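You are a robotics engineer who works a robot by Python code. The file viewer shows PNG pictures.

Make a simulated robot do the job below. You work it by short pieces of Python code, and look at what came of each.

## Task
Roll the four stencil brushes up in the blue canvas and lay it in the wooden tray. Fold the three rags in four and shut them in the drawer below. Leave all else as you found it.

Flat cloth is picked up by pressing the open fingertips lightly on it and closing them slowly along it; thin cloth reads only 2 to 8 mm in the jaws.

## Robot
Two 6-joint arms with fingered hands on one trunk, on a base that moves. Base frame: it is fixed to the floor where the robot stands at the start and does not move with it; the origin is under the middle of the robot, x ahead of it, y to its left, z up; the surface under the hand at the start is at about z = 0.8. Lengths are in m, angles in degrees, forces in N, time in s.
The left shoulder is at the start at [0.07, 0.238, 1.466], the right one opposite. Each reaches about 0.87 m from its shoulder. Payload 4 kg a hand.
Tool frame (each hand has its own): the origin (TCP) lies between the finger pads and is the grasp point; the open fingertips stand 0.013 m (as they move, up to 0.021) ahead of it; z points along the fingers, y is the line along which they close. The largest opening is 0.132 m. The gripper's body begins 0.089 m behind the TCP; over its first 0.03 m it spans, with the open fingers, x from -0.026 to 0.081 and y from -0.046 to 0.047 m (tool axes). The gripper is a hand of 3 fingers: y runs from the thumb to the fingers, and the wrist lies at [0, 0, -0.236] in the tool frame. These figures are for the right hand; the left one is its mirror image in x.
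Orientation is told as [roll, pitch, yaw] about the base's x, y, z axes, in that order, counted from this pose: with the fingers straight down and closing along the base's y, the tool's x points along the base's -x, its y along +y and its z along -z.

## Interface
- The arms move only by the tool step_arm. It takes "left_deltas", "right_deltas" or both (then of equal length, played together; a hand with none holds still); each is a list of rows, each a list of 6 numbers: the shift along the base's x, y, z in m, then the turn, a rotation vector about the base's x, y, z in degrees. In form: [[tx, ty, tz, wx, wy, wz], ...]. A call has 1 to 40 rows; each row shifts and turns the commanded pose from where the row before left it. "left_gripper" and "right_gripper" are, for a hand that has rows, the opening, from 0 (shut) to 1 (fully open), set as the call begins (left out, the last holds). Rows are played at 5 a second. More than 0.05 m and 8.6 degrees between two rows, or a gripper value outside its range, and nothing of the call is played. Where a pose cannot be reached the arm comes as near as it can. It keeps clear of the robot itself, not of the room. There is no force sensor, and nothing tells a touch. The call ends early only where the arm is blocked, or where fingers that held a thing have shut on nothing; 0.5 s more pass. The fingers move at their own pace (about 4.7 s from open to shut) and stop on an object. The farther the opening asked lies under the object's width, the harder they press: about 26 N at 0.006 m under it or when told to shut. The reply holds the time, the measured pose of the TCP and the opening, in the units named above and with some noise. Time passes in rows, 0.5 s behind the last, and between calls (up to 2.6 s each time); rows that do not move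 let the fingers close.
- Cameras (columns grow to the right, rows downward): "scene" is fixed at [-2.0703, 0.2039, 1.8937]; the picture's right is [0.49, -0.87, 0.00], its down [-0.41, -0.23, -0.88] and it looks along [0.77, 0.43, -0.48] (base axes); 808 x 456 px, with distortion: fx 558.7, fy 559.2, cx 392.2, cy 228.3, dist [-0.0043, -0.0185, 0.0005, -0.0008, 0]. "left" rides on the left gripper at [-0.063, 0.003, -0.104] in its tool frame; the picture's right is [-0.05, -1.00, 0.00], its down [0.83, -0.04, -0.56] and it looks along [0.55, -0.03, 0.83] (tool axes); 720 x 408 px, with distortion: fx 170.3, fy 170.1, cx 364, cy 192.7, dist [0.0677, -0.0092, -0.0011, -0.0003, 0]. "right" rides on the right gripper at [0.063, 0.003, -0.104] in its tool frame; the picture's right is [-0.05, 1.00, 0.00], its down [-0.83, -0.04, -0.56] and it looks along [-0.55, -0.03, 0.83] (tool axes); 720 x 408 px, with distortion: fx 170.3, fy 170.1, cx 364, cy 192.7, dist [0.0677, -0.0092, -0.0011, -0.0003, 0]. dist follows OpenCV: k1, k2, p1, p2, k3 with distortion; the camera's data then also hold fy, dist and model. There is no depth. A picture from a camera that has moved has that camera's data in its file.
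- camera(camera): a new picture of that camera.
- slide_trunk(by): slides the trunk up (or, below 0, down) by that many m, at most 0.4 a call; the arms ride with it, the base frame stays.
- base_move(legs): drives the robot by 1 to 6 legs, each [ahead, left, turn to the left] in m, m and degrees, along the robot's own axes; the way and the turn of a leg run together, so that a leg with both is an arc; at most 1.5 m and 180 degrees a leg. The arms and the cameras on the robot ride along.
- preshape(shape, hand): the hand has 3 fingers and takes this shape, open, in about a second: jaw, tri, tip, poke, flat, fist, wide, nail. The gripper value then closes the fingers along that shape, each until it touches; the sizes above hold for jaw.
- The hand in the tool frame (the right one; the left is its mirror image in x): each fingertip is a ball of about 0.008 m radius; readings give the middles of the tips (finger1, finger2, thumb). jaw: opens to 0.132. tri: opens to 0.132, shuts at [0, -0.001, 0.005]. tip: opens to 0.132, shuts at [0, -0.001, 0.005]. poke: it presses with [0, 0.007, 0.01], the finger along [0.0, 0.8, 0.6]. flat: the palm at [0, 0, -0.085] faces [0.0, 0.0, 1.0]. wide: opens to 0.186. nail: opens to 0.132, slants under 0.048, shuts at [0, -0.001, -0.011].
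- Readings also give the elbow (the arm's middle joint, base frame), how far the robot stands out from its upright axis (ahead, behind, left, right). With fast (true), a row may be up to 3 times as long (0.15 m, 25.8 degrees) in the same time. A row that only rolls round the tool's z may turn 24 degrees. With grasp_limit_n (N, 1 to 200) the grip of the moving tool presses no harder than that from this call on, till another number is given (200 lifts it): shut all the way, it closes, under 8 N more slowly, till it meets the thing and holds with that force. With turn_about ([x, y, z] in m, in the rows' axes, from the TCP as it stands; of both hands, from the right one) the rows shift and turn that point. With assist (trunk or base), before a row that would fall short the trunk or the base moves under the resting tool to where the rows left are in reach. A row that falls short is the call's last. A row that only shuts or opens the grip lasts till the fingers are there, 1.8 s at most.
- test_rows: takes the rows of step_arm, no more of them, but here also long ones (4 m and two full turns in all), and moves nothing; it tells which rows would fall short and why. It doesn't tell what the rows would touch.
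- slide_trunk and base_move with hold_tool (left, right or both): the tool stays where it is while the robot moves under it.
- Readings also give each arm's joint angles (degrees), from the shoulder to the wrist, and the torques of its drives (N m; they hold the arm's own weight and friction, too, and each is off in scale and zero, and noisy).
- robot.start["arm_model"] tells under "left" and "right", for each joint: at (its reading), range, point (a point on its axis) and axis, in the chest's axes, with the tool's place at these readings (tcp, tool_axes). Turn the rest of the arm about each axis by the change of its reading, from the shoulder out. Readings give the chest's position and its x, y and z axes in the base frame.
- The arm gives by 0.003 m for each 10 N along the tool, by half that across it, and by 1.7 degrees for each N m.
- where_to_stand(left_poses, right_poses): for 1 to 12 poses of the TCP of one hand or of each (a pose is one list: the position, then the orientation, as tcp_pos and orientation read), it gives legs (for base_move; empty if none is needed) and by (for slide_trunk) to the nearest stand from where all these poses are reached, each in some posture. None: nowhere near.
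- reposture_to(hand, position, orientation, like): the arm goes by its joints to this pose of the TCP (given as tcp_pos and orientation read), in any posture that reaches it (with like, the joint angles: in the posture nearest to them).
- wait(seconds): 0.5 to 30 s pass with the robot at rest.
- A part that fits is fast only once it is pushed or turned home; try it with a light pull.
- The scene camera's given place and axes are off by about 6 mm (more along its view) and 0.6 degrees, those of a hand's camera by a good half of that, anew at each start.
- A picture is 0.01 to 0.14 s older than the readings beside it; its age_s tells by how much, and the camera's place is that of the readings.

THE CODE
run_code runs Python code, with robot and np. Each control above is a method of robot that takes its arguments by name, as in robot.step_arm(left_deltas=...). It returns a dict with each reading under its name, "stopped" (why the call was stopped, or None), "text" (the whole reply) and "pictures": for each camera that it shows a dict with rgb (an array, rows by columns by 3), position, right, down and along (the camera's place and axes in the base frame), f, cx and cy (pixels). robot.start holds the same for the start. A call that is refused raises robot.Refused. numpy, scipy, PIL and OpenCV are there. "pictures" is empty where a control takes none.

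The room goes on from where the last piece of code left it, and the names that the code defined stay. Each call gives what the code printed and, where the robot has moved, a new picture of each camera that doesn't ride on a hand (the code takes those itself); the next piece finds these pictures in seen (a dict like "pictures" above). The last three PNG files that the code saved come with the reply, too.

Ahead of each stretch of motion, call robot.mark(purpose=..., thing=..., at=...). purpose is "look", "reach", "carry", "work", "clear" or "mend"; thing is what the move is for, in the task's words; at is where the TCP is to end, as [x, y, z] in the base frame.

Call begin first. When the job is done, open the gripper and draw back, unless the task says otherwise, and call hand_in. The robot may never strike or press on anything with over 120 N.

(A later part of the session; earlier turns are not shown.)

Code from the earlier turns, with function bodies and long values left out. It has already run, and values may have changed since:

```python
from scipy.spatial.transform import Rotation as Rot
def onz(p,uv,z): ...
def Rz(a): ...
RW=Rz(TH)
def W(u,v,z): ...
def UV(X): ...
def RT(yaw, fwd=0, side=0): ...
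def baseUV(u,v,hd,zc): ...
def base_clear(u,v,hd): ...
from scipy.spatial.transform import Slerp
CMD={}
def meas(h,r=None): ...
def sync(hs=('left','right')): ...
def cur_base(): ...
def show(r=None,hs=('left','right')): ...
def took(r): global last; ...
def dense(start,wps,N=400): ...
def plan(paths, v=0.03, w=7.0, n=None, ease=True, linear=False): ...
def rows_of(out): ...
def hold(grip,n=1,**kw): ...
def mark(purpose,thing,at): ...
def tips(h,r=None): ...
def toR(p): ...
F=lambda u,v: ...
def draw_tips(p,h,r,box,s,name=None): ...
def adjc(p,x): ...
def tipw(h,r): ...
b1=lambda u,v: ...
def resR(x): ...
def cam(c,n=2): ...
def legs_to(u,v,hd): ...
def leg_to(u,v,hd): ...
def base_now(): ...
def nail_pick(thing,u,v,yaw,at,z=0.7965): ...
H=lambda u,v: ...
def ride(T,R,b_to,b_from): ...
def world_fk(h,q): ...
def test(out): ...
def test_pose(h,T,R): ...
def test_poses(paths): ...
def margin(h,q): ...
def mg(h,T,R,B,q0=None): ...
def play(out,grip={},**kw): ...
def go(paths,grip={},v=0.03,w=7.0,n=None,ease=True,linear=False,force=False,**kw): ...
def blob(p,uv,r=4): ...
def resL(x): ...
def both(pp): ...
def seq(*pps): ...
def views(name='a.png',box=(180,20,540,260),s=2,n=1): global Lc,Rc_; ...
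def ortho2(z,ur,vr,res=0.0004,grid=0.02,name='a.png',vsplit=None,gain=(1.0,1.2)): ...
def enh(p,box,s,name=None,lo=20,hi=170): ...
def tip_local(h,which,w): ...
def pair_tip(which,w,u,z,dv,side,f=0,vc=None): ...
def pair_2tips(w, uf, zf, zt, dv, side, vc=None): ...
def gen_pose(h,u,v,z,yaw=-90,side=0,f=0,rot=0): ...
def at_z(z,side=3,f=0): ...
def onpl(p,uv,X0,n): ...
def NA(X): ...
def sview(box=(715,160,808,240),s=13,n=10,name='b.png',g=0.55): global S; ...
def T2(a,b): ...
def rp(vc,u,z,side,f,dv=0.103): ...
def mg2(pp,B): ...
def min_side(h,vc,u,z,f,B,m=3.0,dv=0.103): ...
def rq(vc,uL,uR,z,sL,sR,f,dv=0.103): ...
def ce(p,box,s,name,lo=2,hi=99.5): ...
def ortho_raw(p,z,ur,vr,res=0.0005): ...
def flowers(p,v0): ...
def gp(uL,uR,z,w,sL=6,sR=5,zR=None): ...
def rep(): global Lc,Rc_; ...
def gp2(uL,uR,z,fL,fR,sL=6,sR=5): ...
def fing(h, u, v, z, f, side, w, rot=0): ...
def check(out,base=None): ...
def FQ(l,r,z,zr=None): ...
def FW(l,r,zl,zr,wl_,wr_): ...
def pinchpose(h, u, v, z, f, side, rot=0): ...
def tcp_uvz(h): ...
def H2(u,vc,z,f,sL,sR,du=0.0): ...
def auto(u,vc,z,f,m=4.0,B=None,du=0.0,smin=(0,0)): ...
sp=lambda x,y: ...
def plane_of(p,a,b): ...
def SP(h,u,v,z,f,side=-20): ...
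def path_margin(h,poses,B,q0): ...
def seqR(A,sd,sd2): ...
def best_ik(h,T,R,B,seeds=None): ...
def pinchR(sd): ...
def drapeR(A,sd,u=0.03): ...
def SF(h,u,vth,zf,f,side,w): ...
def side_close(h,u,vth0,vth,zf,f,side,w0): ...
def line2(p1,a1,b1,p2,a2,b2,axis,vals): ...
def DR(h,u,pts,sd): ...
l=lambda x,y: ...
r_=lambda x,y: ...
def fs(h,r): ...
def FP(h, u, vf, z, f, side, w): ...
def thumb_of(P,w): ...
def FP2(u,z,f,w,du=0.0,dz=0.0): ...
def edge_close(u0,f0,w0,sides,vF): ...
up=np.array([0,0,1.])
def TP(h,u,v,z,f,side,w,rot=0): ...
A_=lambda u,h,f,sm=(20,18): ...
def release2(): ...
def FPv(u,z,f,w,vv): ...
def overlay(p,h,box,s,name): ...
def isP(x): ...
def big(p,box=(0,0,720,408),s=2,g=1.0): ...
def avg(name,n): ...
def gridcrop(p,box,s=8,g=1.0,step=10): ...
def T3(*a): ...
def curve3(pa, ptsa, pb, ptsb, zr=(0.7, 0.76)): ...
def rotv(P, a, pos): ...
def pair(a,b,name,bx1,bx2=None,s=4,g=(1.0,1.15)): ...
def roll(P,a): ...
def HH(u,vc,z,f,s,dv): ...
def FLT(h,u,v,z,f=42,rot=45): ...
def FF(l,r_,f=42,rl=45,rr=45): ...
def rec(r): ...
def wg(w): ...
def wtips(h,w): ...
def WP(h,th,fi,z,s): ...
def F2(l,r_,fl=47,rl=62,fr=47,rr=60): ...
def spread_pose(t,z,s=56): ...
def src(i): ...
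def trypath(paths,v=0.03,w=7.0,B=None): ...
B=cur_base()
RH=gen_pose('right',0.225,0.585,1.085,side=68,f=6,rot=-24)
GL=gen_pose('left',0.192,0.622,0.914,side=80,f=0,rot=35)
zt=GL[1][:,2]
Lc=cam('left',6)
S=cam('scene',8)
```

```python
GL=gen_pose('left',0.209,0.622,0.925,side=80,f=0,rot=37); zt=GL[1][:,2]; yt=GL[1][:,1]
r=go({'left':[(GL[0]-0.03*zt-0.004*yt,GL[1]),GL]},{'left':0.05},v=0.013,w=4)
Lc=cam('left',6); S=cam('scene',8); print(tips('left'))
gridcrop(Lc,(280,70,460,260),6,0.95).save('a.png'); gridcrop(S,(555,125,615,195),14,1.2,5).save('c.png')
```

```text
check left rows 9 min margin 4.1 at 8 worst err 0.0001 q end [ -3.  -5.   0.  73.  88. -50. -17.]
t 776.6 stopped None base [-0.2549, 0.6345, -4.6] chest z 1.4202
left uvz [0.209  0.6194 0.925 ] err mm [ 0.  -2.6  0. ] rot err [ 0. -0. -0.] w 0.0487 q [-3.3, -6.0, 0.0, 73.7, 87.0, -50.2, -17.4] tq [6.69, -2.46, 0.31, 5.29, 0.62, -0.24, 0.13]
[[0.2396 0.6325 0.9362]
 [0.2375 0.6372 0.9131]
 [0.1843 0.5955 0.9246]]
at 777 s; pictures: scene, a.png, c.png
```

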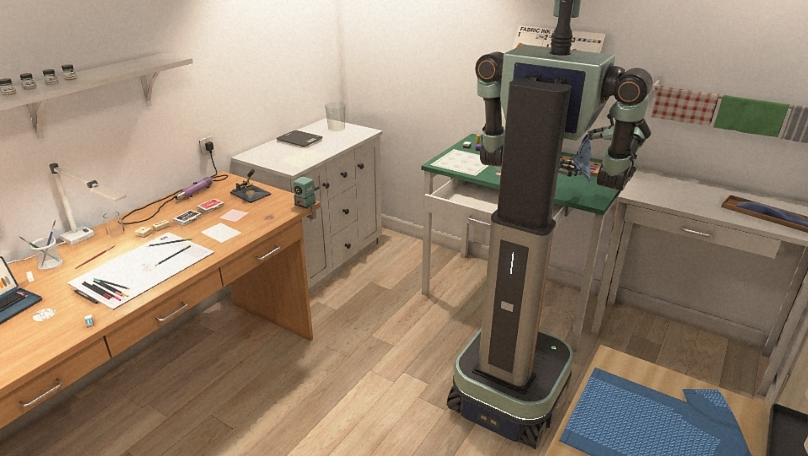

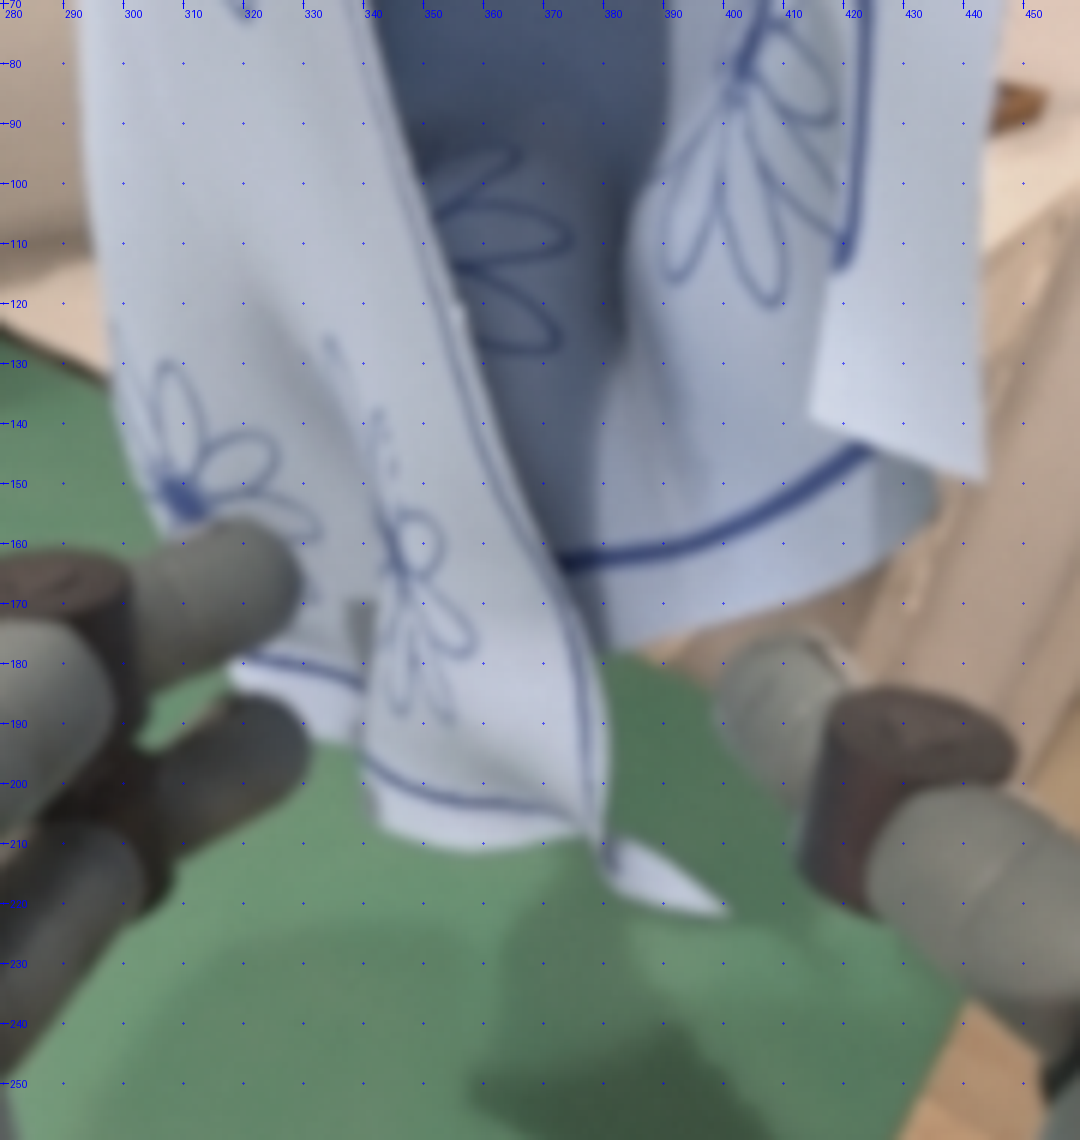

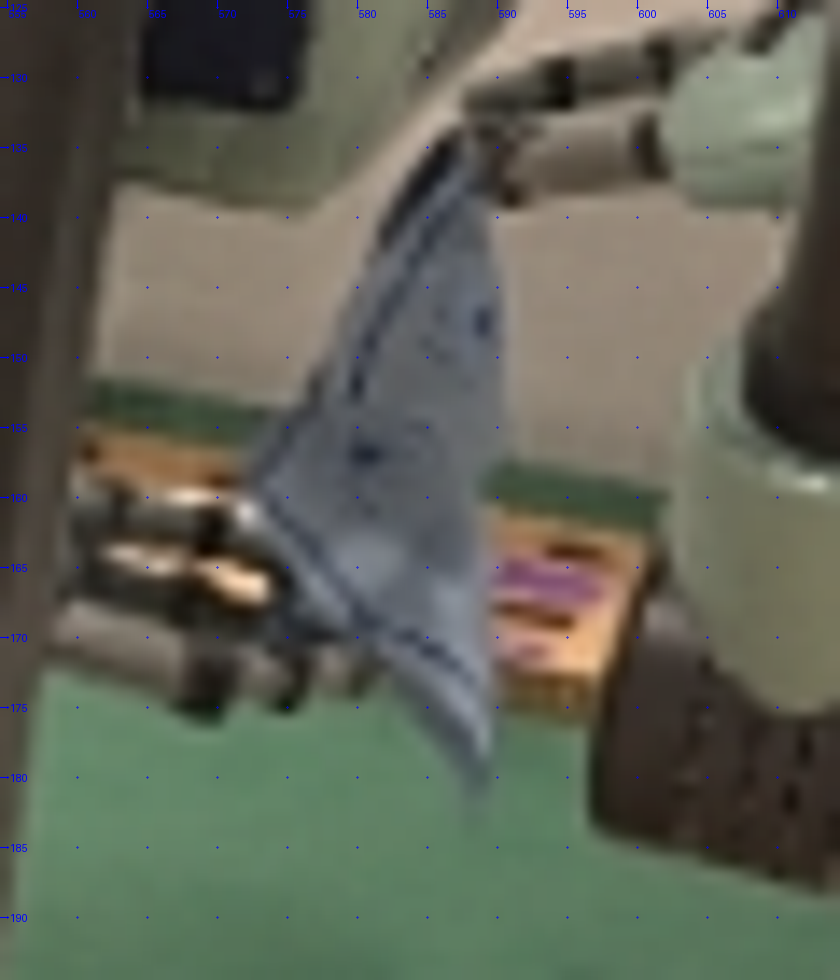

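```python
r=hold({'left':0.0},n=6,grasp_limit_n=20); print(tips('left'))
Lc=cam('left',6); S=cam('scene',8)
gridcrop(Lc,(280,70,460,260),6,0.95).save('a.png')
B=cur_base()
for dv in (0.075,0.085):
  for s in (32,38,42):
    for P in (HH(0.30,0.616,1.06,28,s,dv),HH(0.425,0.616,1.03,34,s,dv),HH(0.20,0.616,0.828,46,s,dv)):
        print(dv,s,[float(best_ik(h,*P[h],B)[0]) for h in P],end=' | ')
    print()
```

```text
t 780.1 stopped None base [-0.2549, 0.6345, -4.6] chest z 1.4202
left uvz [0.209  0.6195 0.9249] err mm [ 0.  -2.5 -0.1] rot err [ 0. -0. -0.] w 0.0 q [-3.3, -6.0, 0.0, 73.7, 86.9, -50.2, -17.3] tq [6.36, -2.04, 0.33, 5.44, 0.69, -0.3, 0.09]
[[0.2159 0.6151 0.9356]
 [0.2151 0.6195 0.9121]
 [0.2074 0.6121 0.924 ]]
0.075 32 [3.8, 4.3] | 0.075 32 [12.1, 13.9] | 0.075 32 [5.0, 6.1] | 
0.075 38 [7.6, 8.2] | 0.075 38 [14.9, 16.7] | 0.075 38 [7.9, 8.9] | 
0.075 42 [9.8, 10.5] | 0.075 42 [16.6, 18.5] | 0.075 42 [9.5, 10.6] | 
0.085 32 [5.6, 6.0] | 0.085 32 [13.2, 15.0] | 0.085 32 [6.4, 7.4] | 
0.085 38 [9.3, 9.9] | 0.085 38 [15.9, 17.7] | 0.085 38 [9.2, 10.2] | 
0.085 42 [11.5, 12.1] | 0.085 42 [17.6, 19.5] | 0.085 42 [10.7, 11.8] |
at 781 s; pictures: scene, a.png
```

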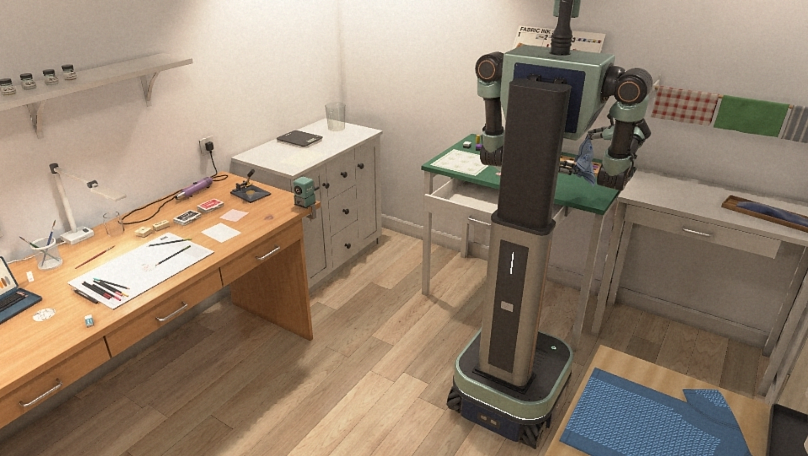

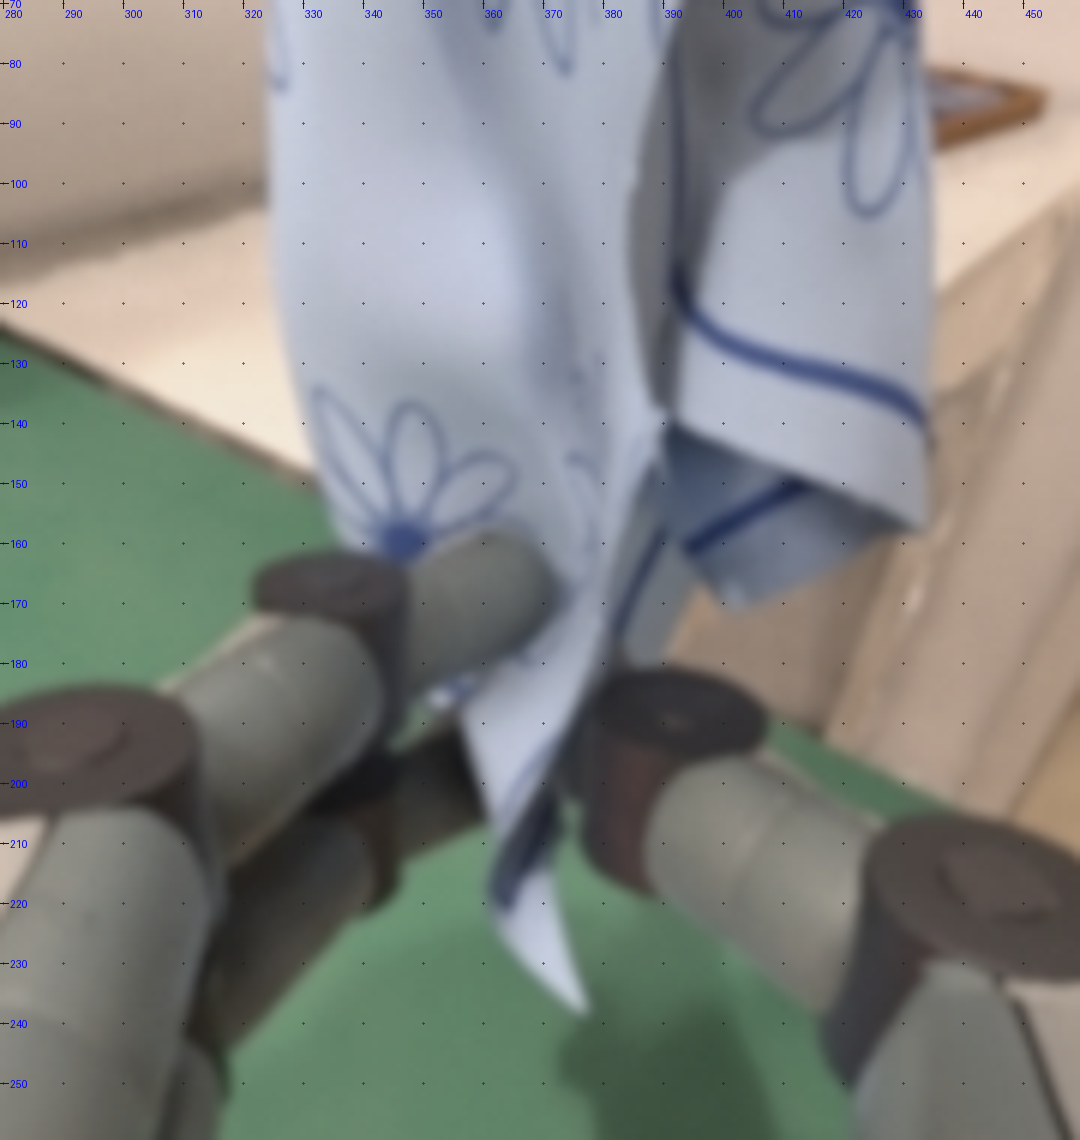

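```python
dv=0.08; vc=0.616
P=HH(0.34,vc,1.06,28,34,dv)
pl=[];pr=[]
sR=Slerp([0,1],Rot.from_matrix([CMD['right'][1],P['right'][1]])); sLp=Slerp([0,1],Rot.from_matrix([CMD['left'][1],P['left'][1]]))
r0=UV(CMD['right'][0]); r1=UV(P['right'][0]); d0=UV(CMD['left'][0])-r0; a0=np.degrees(np.arctan2(d0[1],-d0[2]))
for t in (0.33,0.66,1.0):
    rp=r0+(r1-r0)*t; a=np.radians(a0+(90-a0)*t); L_=0.161
    lp=rp+np.array([d0[0]*(1-t),L_*np.sin(a),-L_*np.cos(a)])
    pr.append((W(*rp),sR(t).as_matrix())); pl.append((W(*lp),sLp(t).as_matrix()))
r=go({'left':pl,'right':pr},v=0.018,w=5)
took(robot.wait(seconds=0.5))
Lc=cam('left',6); Rc_=cam('right',6); S=cam('scene',8)
pair(Lc,Rc_,'a.png',(230,0,500,260),s=3); gridcrop(S,(555,105,635,195),11,1.25,10).save('c.png')
```

```text
check left rows 14 min margin 4.7 at 0 worst err 0.0001 q end [ 27.  -3.   0.  84.  31. -84.  -4.]
check right rows 14 min margin 8.6 at 8 worst err 0.0000 q end [ 27.  -5.   0.  83.  30. -84.  -4.]
t 786.9 stopped None base [-0.2549, 0.6345, -4.6] chest z 1.4202
left uvz [0.3407 0.6946 1.0594] err mm [ 0.7 -2.4 -0.6] rot err [ 0.1  0.1 -0.1] w 0.0 q [26.9, -3.6, 0.0, 84.3, 30.5, -84.1, -3.6] tq [14.14, -0.44, 0.35, 5.42, 0.6, 0.37, 0.13]
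right uvz [0.3401 0.5344 1.0597] err mm [ 0.1 -1.6 -0.3] rot err [-0.   0.1  0.1] w 0.0 q [26.8, -4.0, 0.0, 84.4, 30.2, -84.1, -3.6] tq [14.64, -1.1, -0.25, 6.99, 0.41, 0.52, 0.03]
at 789 s; pictures: scene, a.png, c.png
```

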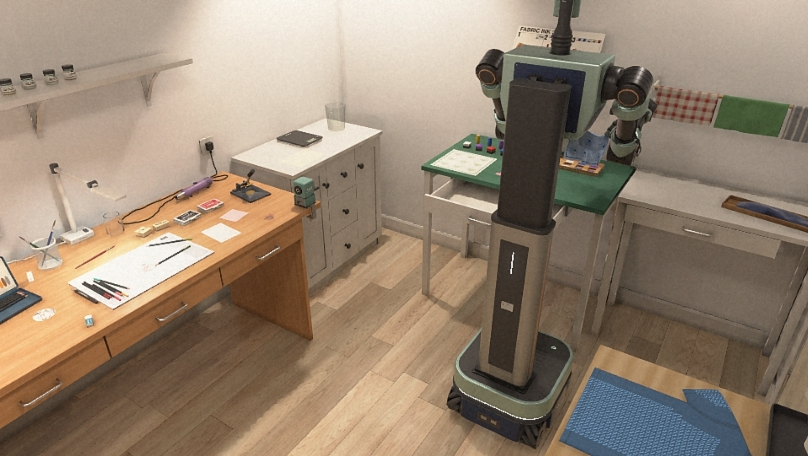

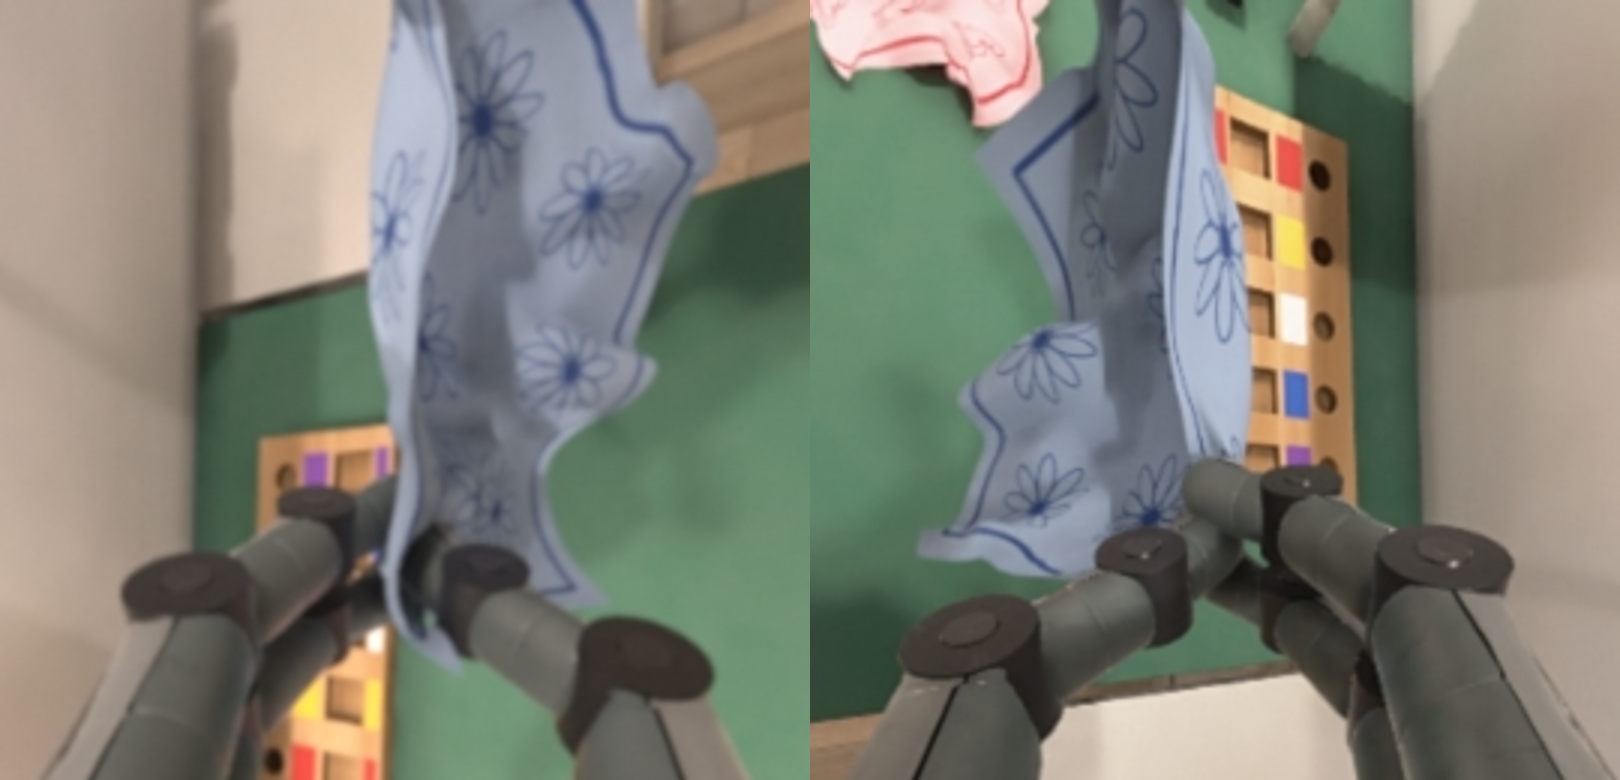

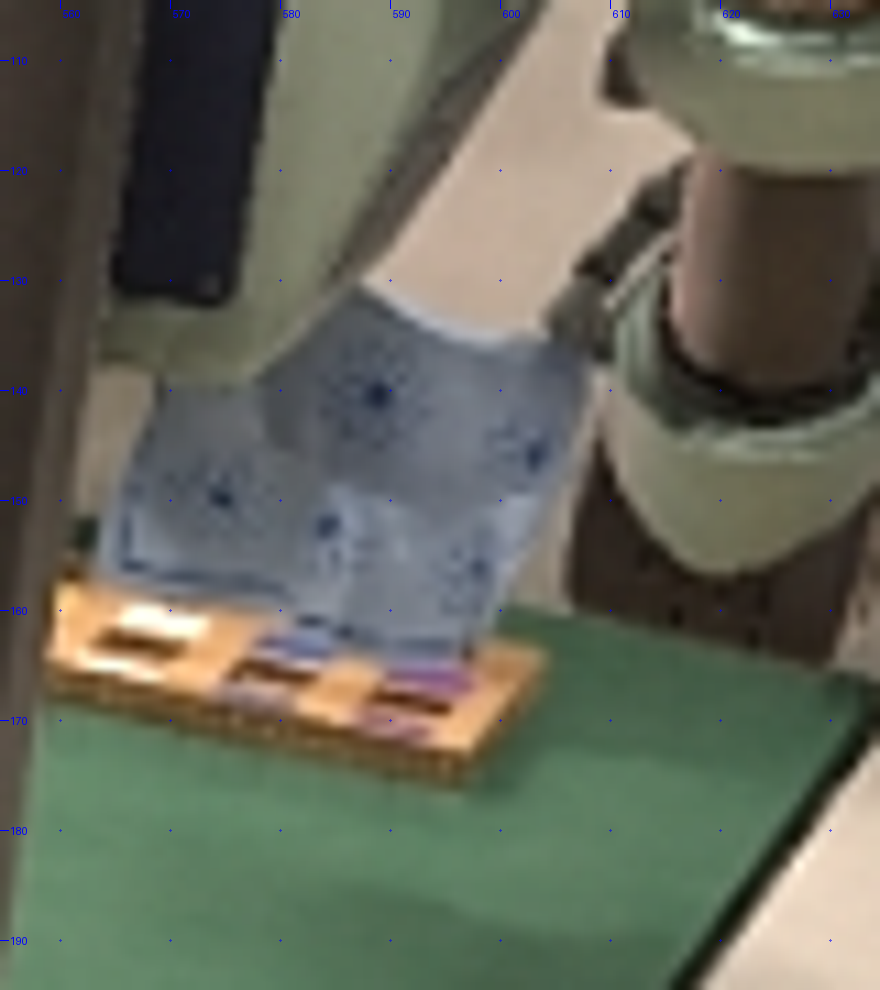

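```python
def pl_(x,y): return (230+x/3-0.5+0.17,y/3-0.5+0.17)
def pr_(x,y): return (230+(x-810)/3-0.5+0.17,y/3-0.5+0.17)
for nm,a,b in [('BR line',(692,163),(972,532)),('BL line',(572,588),(1017,170)),('BL tip',(607,603),(975,152)),('flower BR',(593,201),(1040,505)),('flower back mid',(570,370),(1043,342)),('flower right mid',(483,122),(1152,515)),('flower hem mid',(388,228),(1225,243)),('back hem mid',(655,368),(958,400)),('flower BL',(493,510),(1093,238)),('flower centre',(422,345),(1168,305))]:
    print(nm,T3((Lc,pl_(*a)),(Rc_,pr_(*b))))
```

```text
BR line (array([0.2893, 0.548 , 0.9562]), [[-4.0, 1.1], [-3.7, -0.2]])
BL line (array([0.3193, 0.699 , 0.9379]), [[0.8, 0.0], [0.9, 0.2]])
BL tip (array([0.3051, 0.7047, 0.9325]), [[1.5, 0.0], [1.6, 0.4]])
flower BR (array([0.3161, 0.5573, 0.9654]), [[0.3, -0.1], [0.3, 0.0]])
flower back mid (array([0.3201, 0.6177, 0.9673]), [[0.4, -0.0], [0.4, 0.0]])
flower right mid (array([0.3464, 0.5492, 1.0036]), [[0.1, -0.0], [0.1, -0.0]])
flower hem mid (array([0.3519, 0.6109, 1.0526]), [[0.7, 0.1], [0.7, -0.1]])
back hem mid (array([0.2923, 0.6058, 0.9268]), [[1.1, -0.2], [1.1, 0.1]])
flower BL (array([0.3466, 0.6676, 0.958 ]), [[2.9, -0.1], [3.0, 0.1]])
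flower centre (array([0.3581, 0.6192, 1.0083]), [[4.2, -0.1], [4.2, -0.3]])
at 789 s; pictures: none, as the robot has not moved
```

```python
vc=0.617
r=go(seq(HH(0.385,vc,1.0,44,36,0.083),HH(0.40,vc,0.955,56,36,0.084)),v=0.016,w=5)
Lc=cam('left',4); Rc_=cam('right',4); S=cam('scene',8)
pair(Lc,Rc_,'a.png',(230,0,500,260),s=3); gridcrop(S,(555,105,635,195),11,1.25,10).save('c.png')
```

```text
check left rows 10 min margin 9.2 at 0 worst err 0.0001 q end [ 25.  -1.   0.  55.  59. -42. -52.]
check right rows 10 min margin 10.2 at 0 worst err 0.0001 q end [ 26.  -2.   0.  54.  58. -41. -52.]
t 794.8 stopped None base [-0.2549, 0.6345, -4.6] chest z 1.4202
left uvz [0.3991 0.6987 0.9543] err mm [-0.9 -2.3 -0.7] rot err [ 0.2 -0.  -0.1] w 0.0 q [24.8, -1.5, 0.0, 56.2, 58.0, -42.0, -51.1] tq [13.98, -0.91, 0.36, 5.92, 0.64, 0.15, 0.08]
right uvz [0.4    0.5316 0.9551] err mm [-0.  -1.4  0.1] rot err [ 0. -0.  0.] w 0.0 q [25.2, -1.8, 0.0, 55.7, 58.1, -42.0, -51.2] tq [14.19, -0.37, -0.17, 7.03, 0.46, 0.14, 0.06]
at 796 s; pictures: scene, a.png, c.png
```

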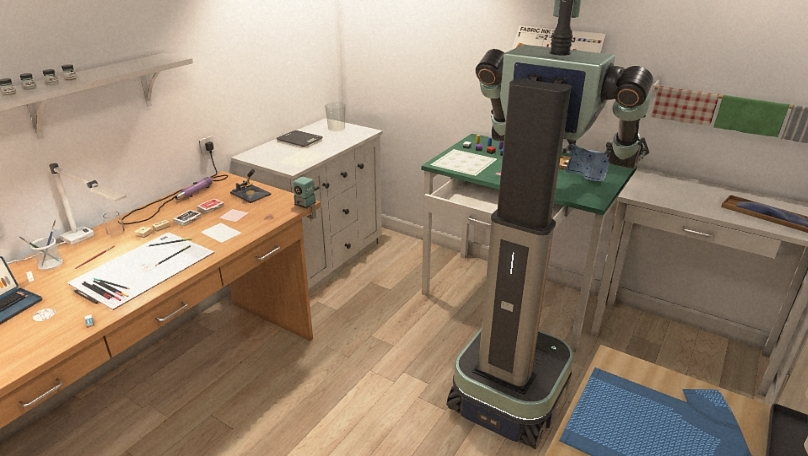

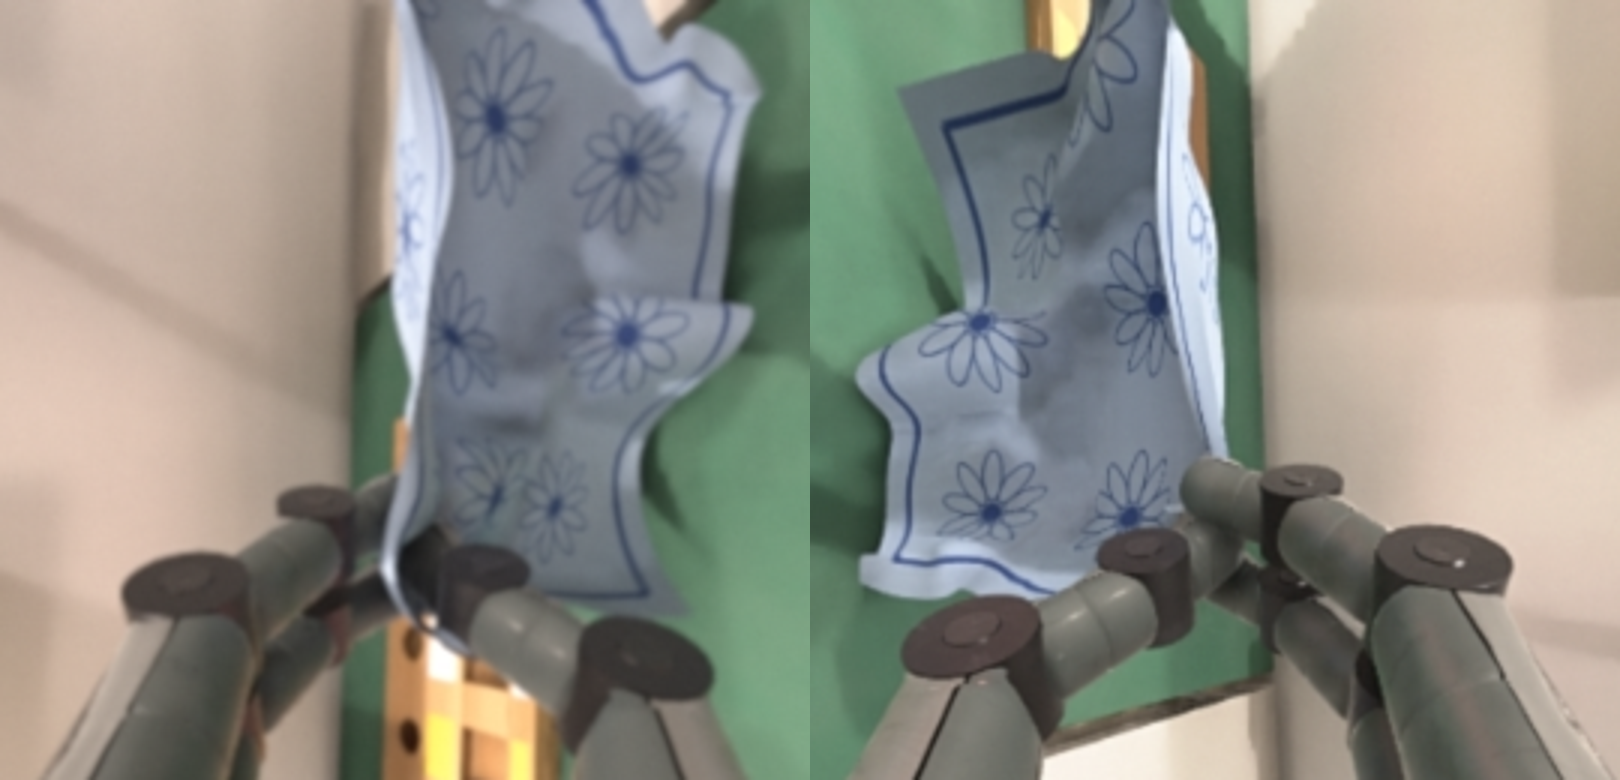

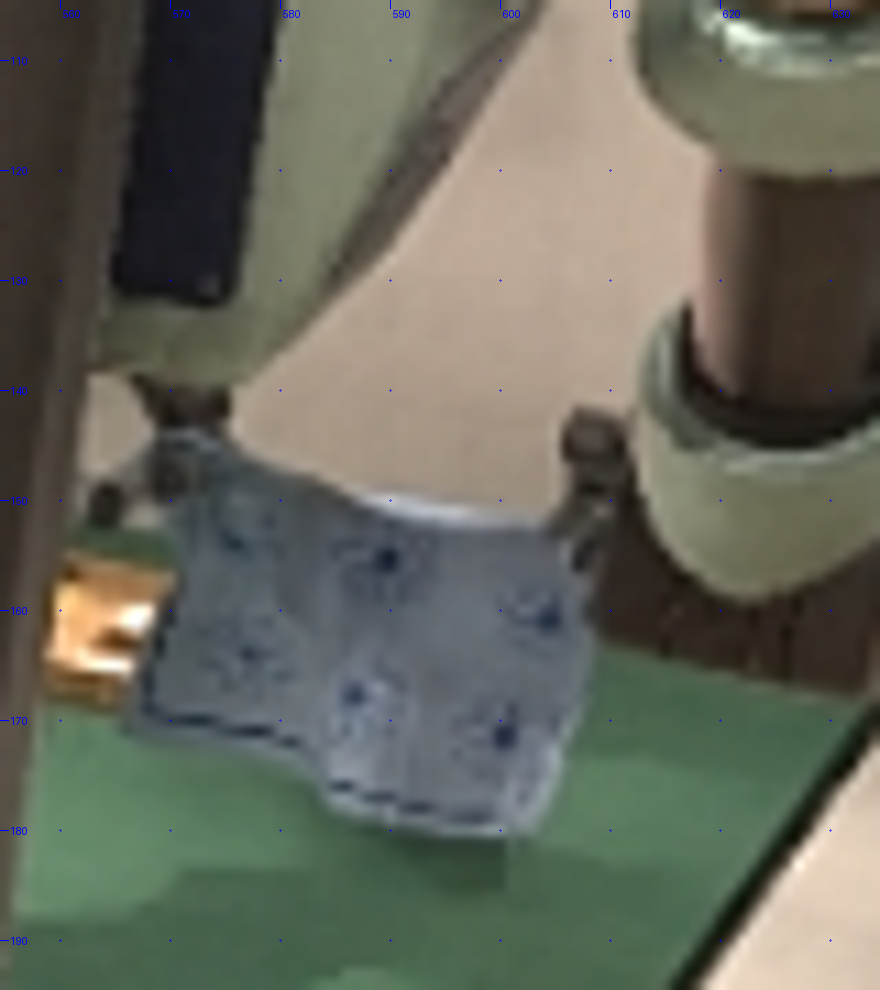

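```python
for nm,a,b in [('BR line',(728,97),(897,558)),('BL line',(647,596),(945,126)),('BL tip',(692,615),(900,90)),('flower BR',(630,163),(991,512)),('flower back mid',(627,335),(980,322)),('flower right mid',(495,118),(1130,517)),('flower hem mid',(408,228),(1197,215)),('back hem mid',(753,308),(858,375)),('flower BL',(555,507),(1043,217)),('flower centre',(452,337),(1158,303)),('flower left mid',(497,497),(1100,68))]:
    print(nm,T3((Lc,pl_(*a)),(Rc_,pr_(*b))))
```

```text
BR line (array([0.3833, 0.5367, 0.8406]), [[1.7, -0.8], [1.7, -0.0]])
BL line (array([0.4079, 0.7024, 0.8338]), [[0.5, 0.0], [0.5, 0.2]])
BL tip (array([0.3951, 0.7088, 0.8277]), [[0.1, 0.0], [0.1, 0.1]])
flower BR (array([0.405 , 0.5525, 0.8594]), [[1.5, -0.5], [1.5, 0.0]])
flower back mid (array([0.4001, 0.6152, 0.8645]), [[1.1, -0.2], [1.1, 0.2]])
flower right mid (array([0.4258, 0.5475, 0.9051]), [[0.9, -0.1], [0.8, -0.0]])
flower hem mid (array([0.4064, 0.6147, 0.9516]), [[1.0, 0.0], [1.0, -0.1]])
back hem mid (array([0.3798, 0.6014, 0.8234]), [[1.2, -0.3], [1.2, 0.2]])
flower BL (array([0.4293, 0.6691, 0.8615]), [[0.7, -0.0], [0.7, 0.1]])
flower centre (array([0.4327, 0.6188, 0.9144]), [[0.3, -0.0], [0.3, -0.0]])
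flower left mid (array([0.4098, 0.6758, 0.9148]), [[-0.5, 0.0], [-0.5, -0.1]])
at 796 s; pictures: none, as the robot has not moved
```

```python
pts=[(0.408,0.933,58),(0.37,0.924,58),(0.32,0.902,56),(0.272,0.866,53),(0.24,0.834,50)]
r=go(seq(*[HH(u,vc,z,f,35,0.085) for u,z,f in pts]),v=0.014)
Lc=cam('left',4); Rc_=cam('right',4); S=cam('scene',8)
pair(Lc,Rc_,'a.png',(200,0,520,260),s=2.5); gridcrop(S,(555,135,635,215),11,1.25,10).save('c.png')
ortho2(0.805,(0.14,0.48),(0.45,0.78),0.0005,0.02,'b.png')
```

```text
check left rows 18 min margin 8.1 at 14 worst err 0.0001 q end [  1.  -1.   0.  67.  64. -38. -59.]
check right rows 18 min margin 8.9 at 12 worst err 0.0001 q end [  2.  -3.   0.  67.  63. -38. -59.]
t 803.2 stopped None base [-0.2549, 0.6345, -4.6] chest z 1.4202
left uvz [0.2404 0.6997 0.8344] err mm [ 0.4 -2.3  0.4] rot err [ 0.1 -0.3 -0. ] w 0.0 q [1.3, -2.0, 0.0, 67.5, 63.4, -38.2, -59.3] tq [7.78, -0.37, 0.31, 5.12, 0.48, 0.0, 0.15]
right uvz [0.2398 0.5296 0.8341] err mm [-0.2 -2.4  0.1] rot err [ 0.2 -0.2  0.1] w 0.0 q [1.4, -2.2, 0.0, 67.2, 63.6, -38.4, -59.5] tq [8.8, -1.28, -0.24, 6.11, 0.43, 0.12, 0.04]
at 804 s; pictures: scene, a.png, c.png, b.png
```

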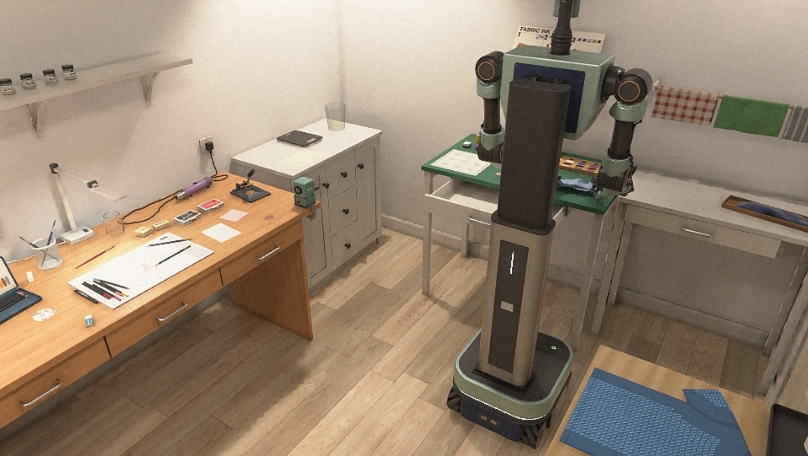

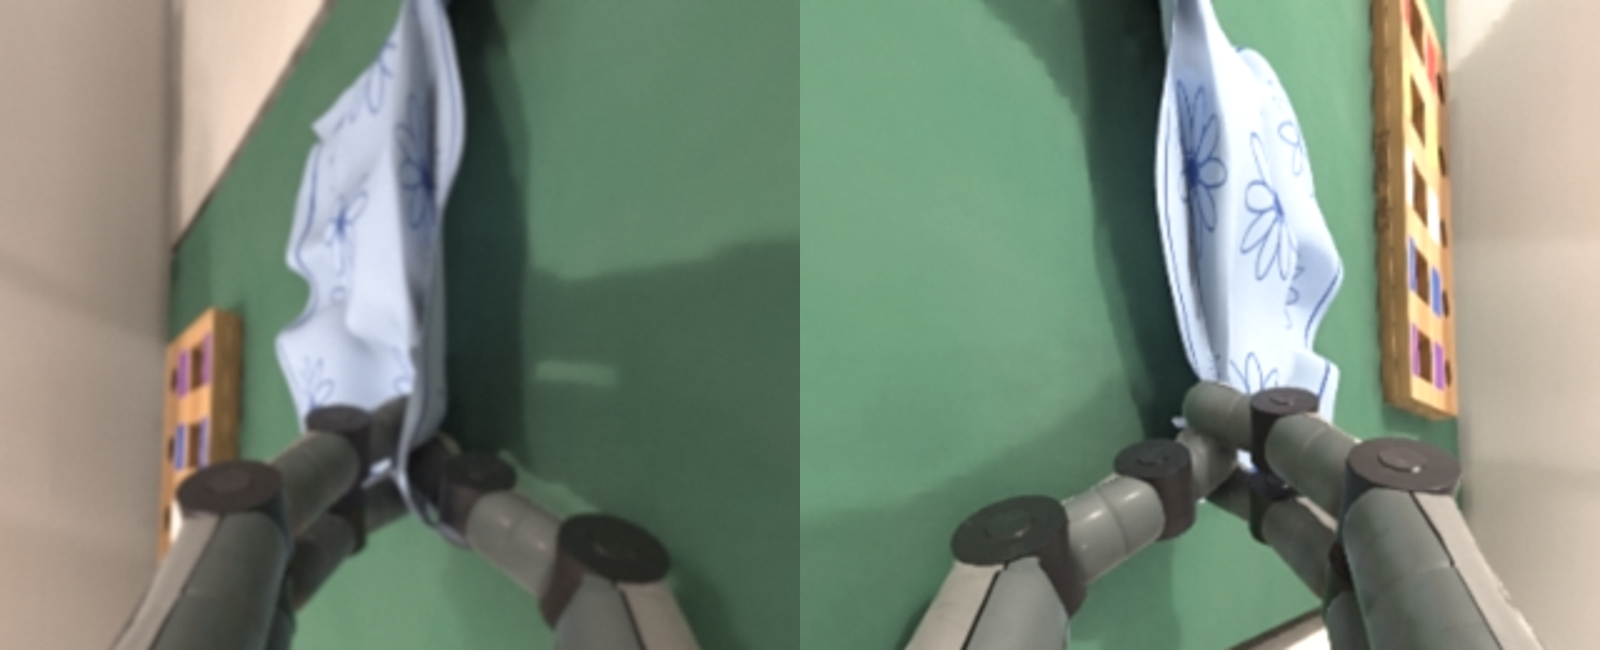

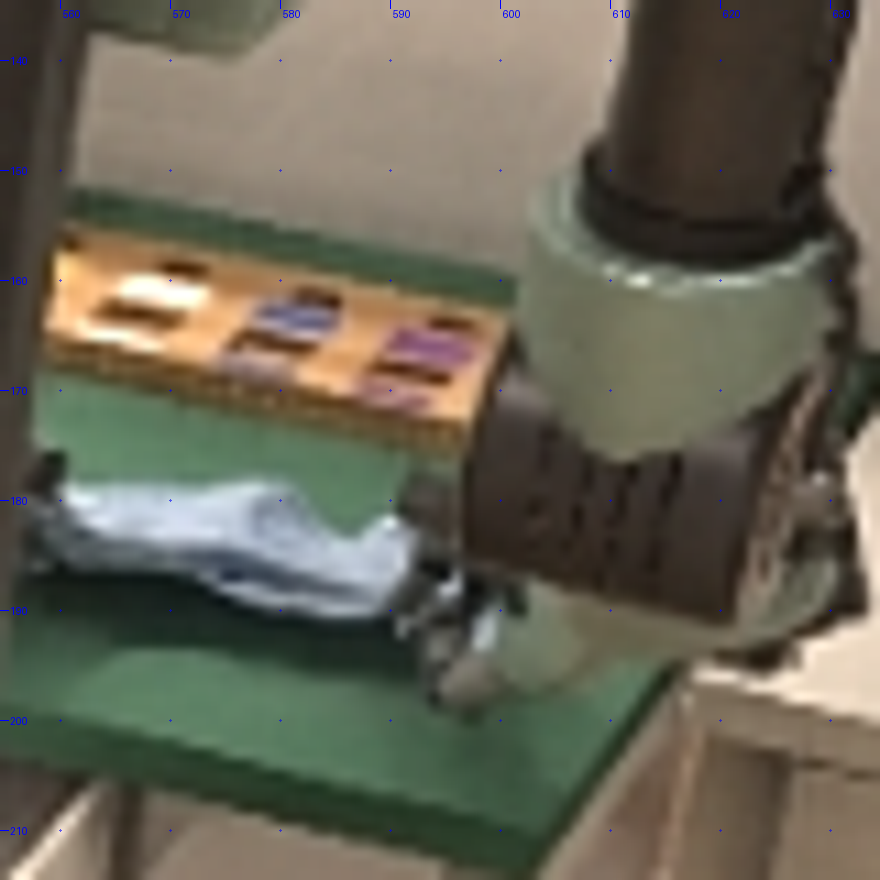

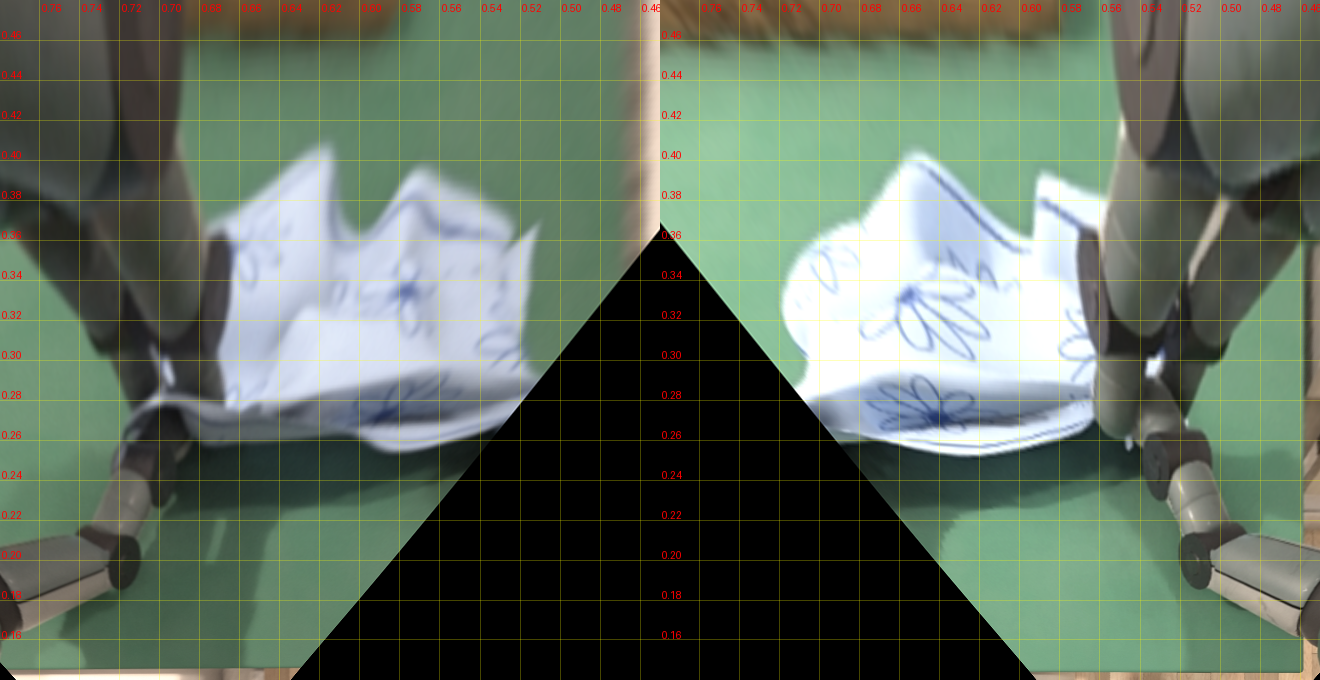

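```python
mark('clear','blue printed square',W(0.15,0.75,0.88))
out={h:[(CMD[h][0]-0.001*k*up,CMD[h][1]) for k in (1,2,3,3)] for h in ('left','right')}
r=play(out,{'left':0.028,'right':0.028})
r=go(seq(HH(0.205,vc,0.838,50,35,0.11),HH(0.17,vc,0.875,46,30,0.135)),v=0.016)
Lc=cam('left',4); Rc_=cam('right',4); S=cam('scene',8)
pair(Lc,Rc_,'a.png',(200,0,520,260),s=2.5); gridcrop(S,(545,135,635,215),11,1.25,10).save('c.png')
ortho2(0.808,(0.14,0.48),(0.45,0.78),0.0005,0.02,'b.png')
for zc in (1.30,1.36,1.42):
    for bu in (-0.37,-0.42):
        B=baseUV(bu,0.56,0,zc)
        print(zc,bu,[float(best_ik('left',*gen_pose('left',u,0.80,z,side=14,f=f),B)[0]) for u,z,f in ((-0.12,0.83,46),(-0.115,0.74,50),(0.0,0.74,55),(0.137,0.74,58))])
```

```text
check left rows 9 min margin 8.4 at 0 worst err 0.0001 q end [-15.   4.   0.  94.  50. -43. -36.]
check right rows 9 min margin 9.3 at 0 worst err 0.0001 q end [-14.   2.   0.  94.  48. -44. -37.]
t 807.6 stopped None base [-0.2549, 0.6345, -4.6] chest z 1.4202
left uvz [0.1703 0.7497 0.875 ] err mm [ 0.3 -2.3  0. ] rot err [ 0.2 -0.1  0.3] w 0.0283 q [-14.8, 2.7, 0.0, 94.6, 48.4, -43.5, -36.4] tq [4.35, 0.17, 0.31, 5.61, 0.6, 0.31, 0.06]
right uvz [0.1701 0.4806 0.8751] err mm [ 0.1 -1.4  0.1] rot err [ 0.2  0.3 -0.2] w 0.028 q [-14.6, 2.4, 0.0, 94.4, 48.3, -44.0, -36.2] tq [4.95, 1.31, -0.21, 6.66, 0.54, 0.44, -0.01]
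1.3 -0.37 [1.4, 12.2, 21.6, 18.8]
1.3 -0.42 [11.2, 19.6, 20.8, 17.8]
1.36 -0.37 [8.2, 19.8, 18.8, 17.0]
1.36 -0.42 [16.4, 19.8, 18.3, 16.3]
1.42 -0.37 [15.2, 17.6, 16.8, 15.5]
1.42 -0.42 [22.0, 17.5, 16.5, 15.1]
at 808 s; pictures: scene, a.png, c.png, b.png
```

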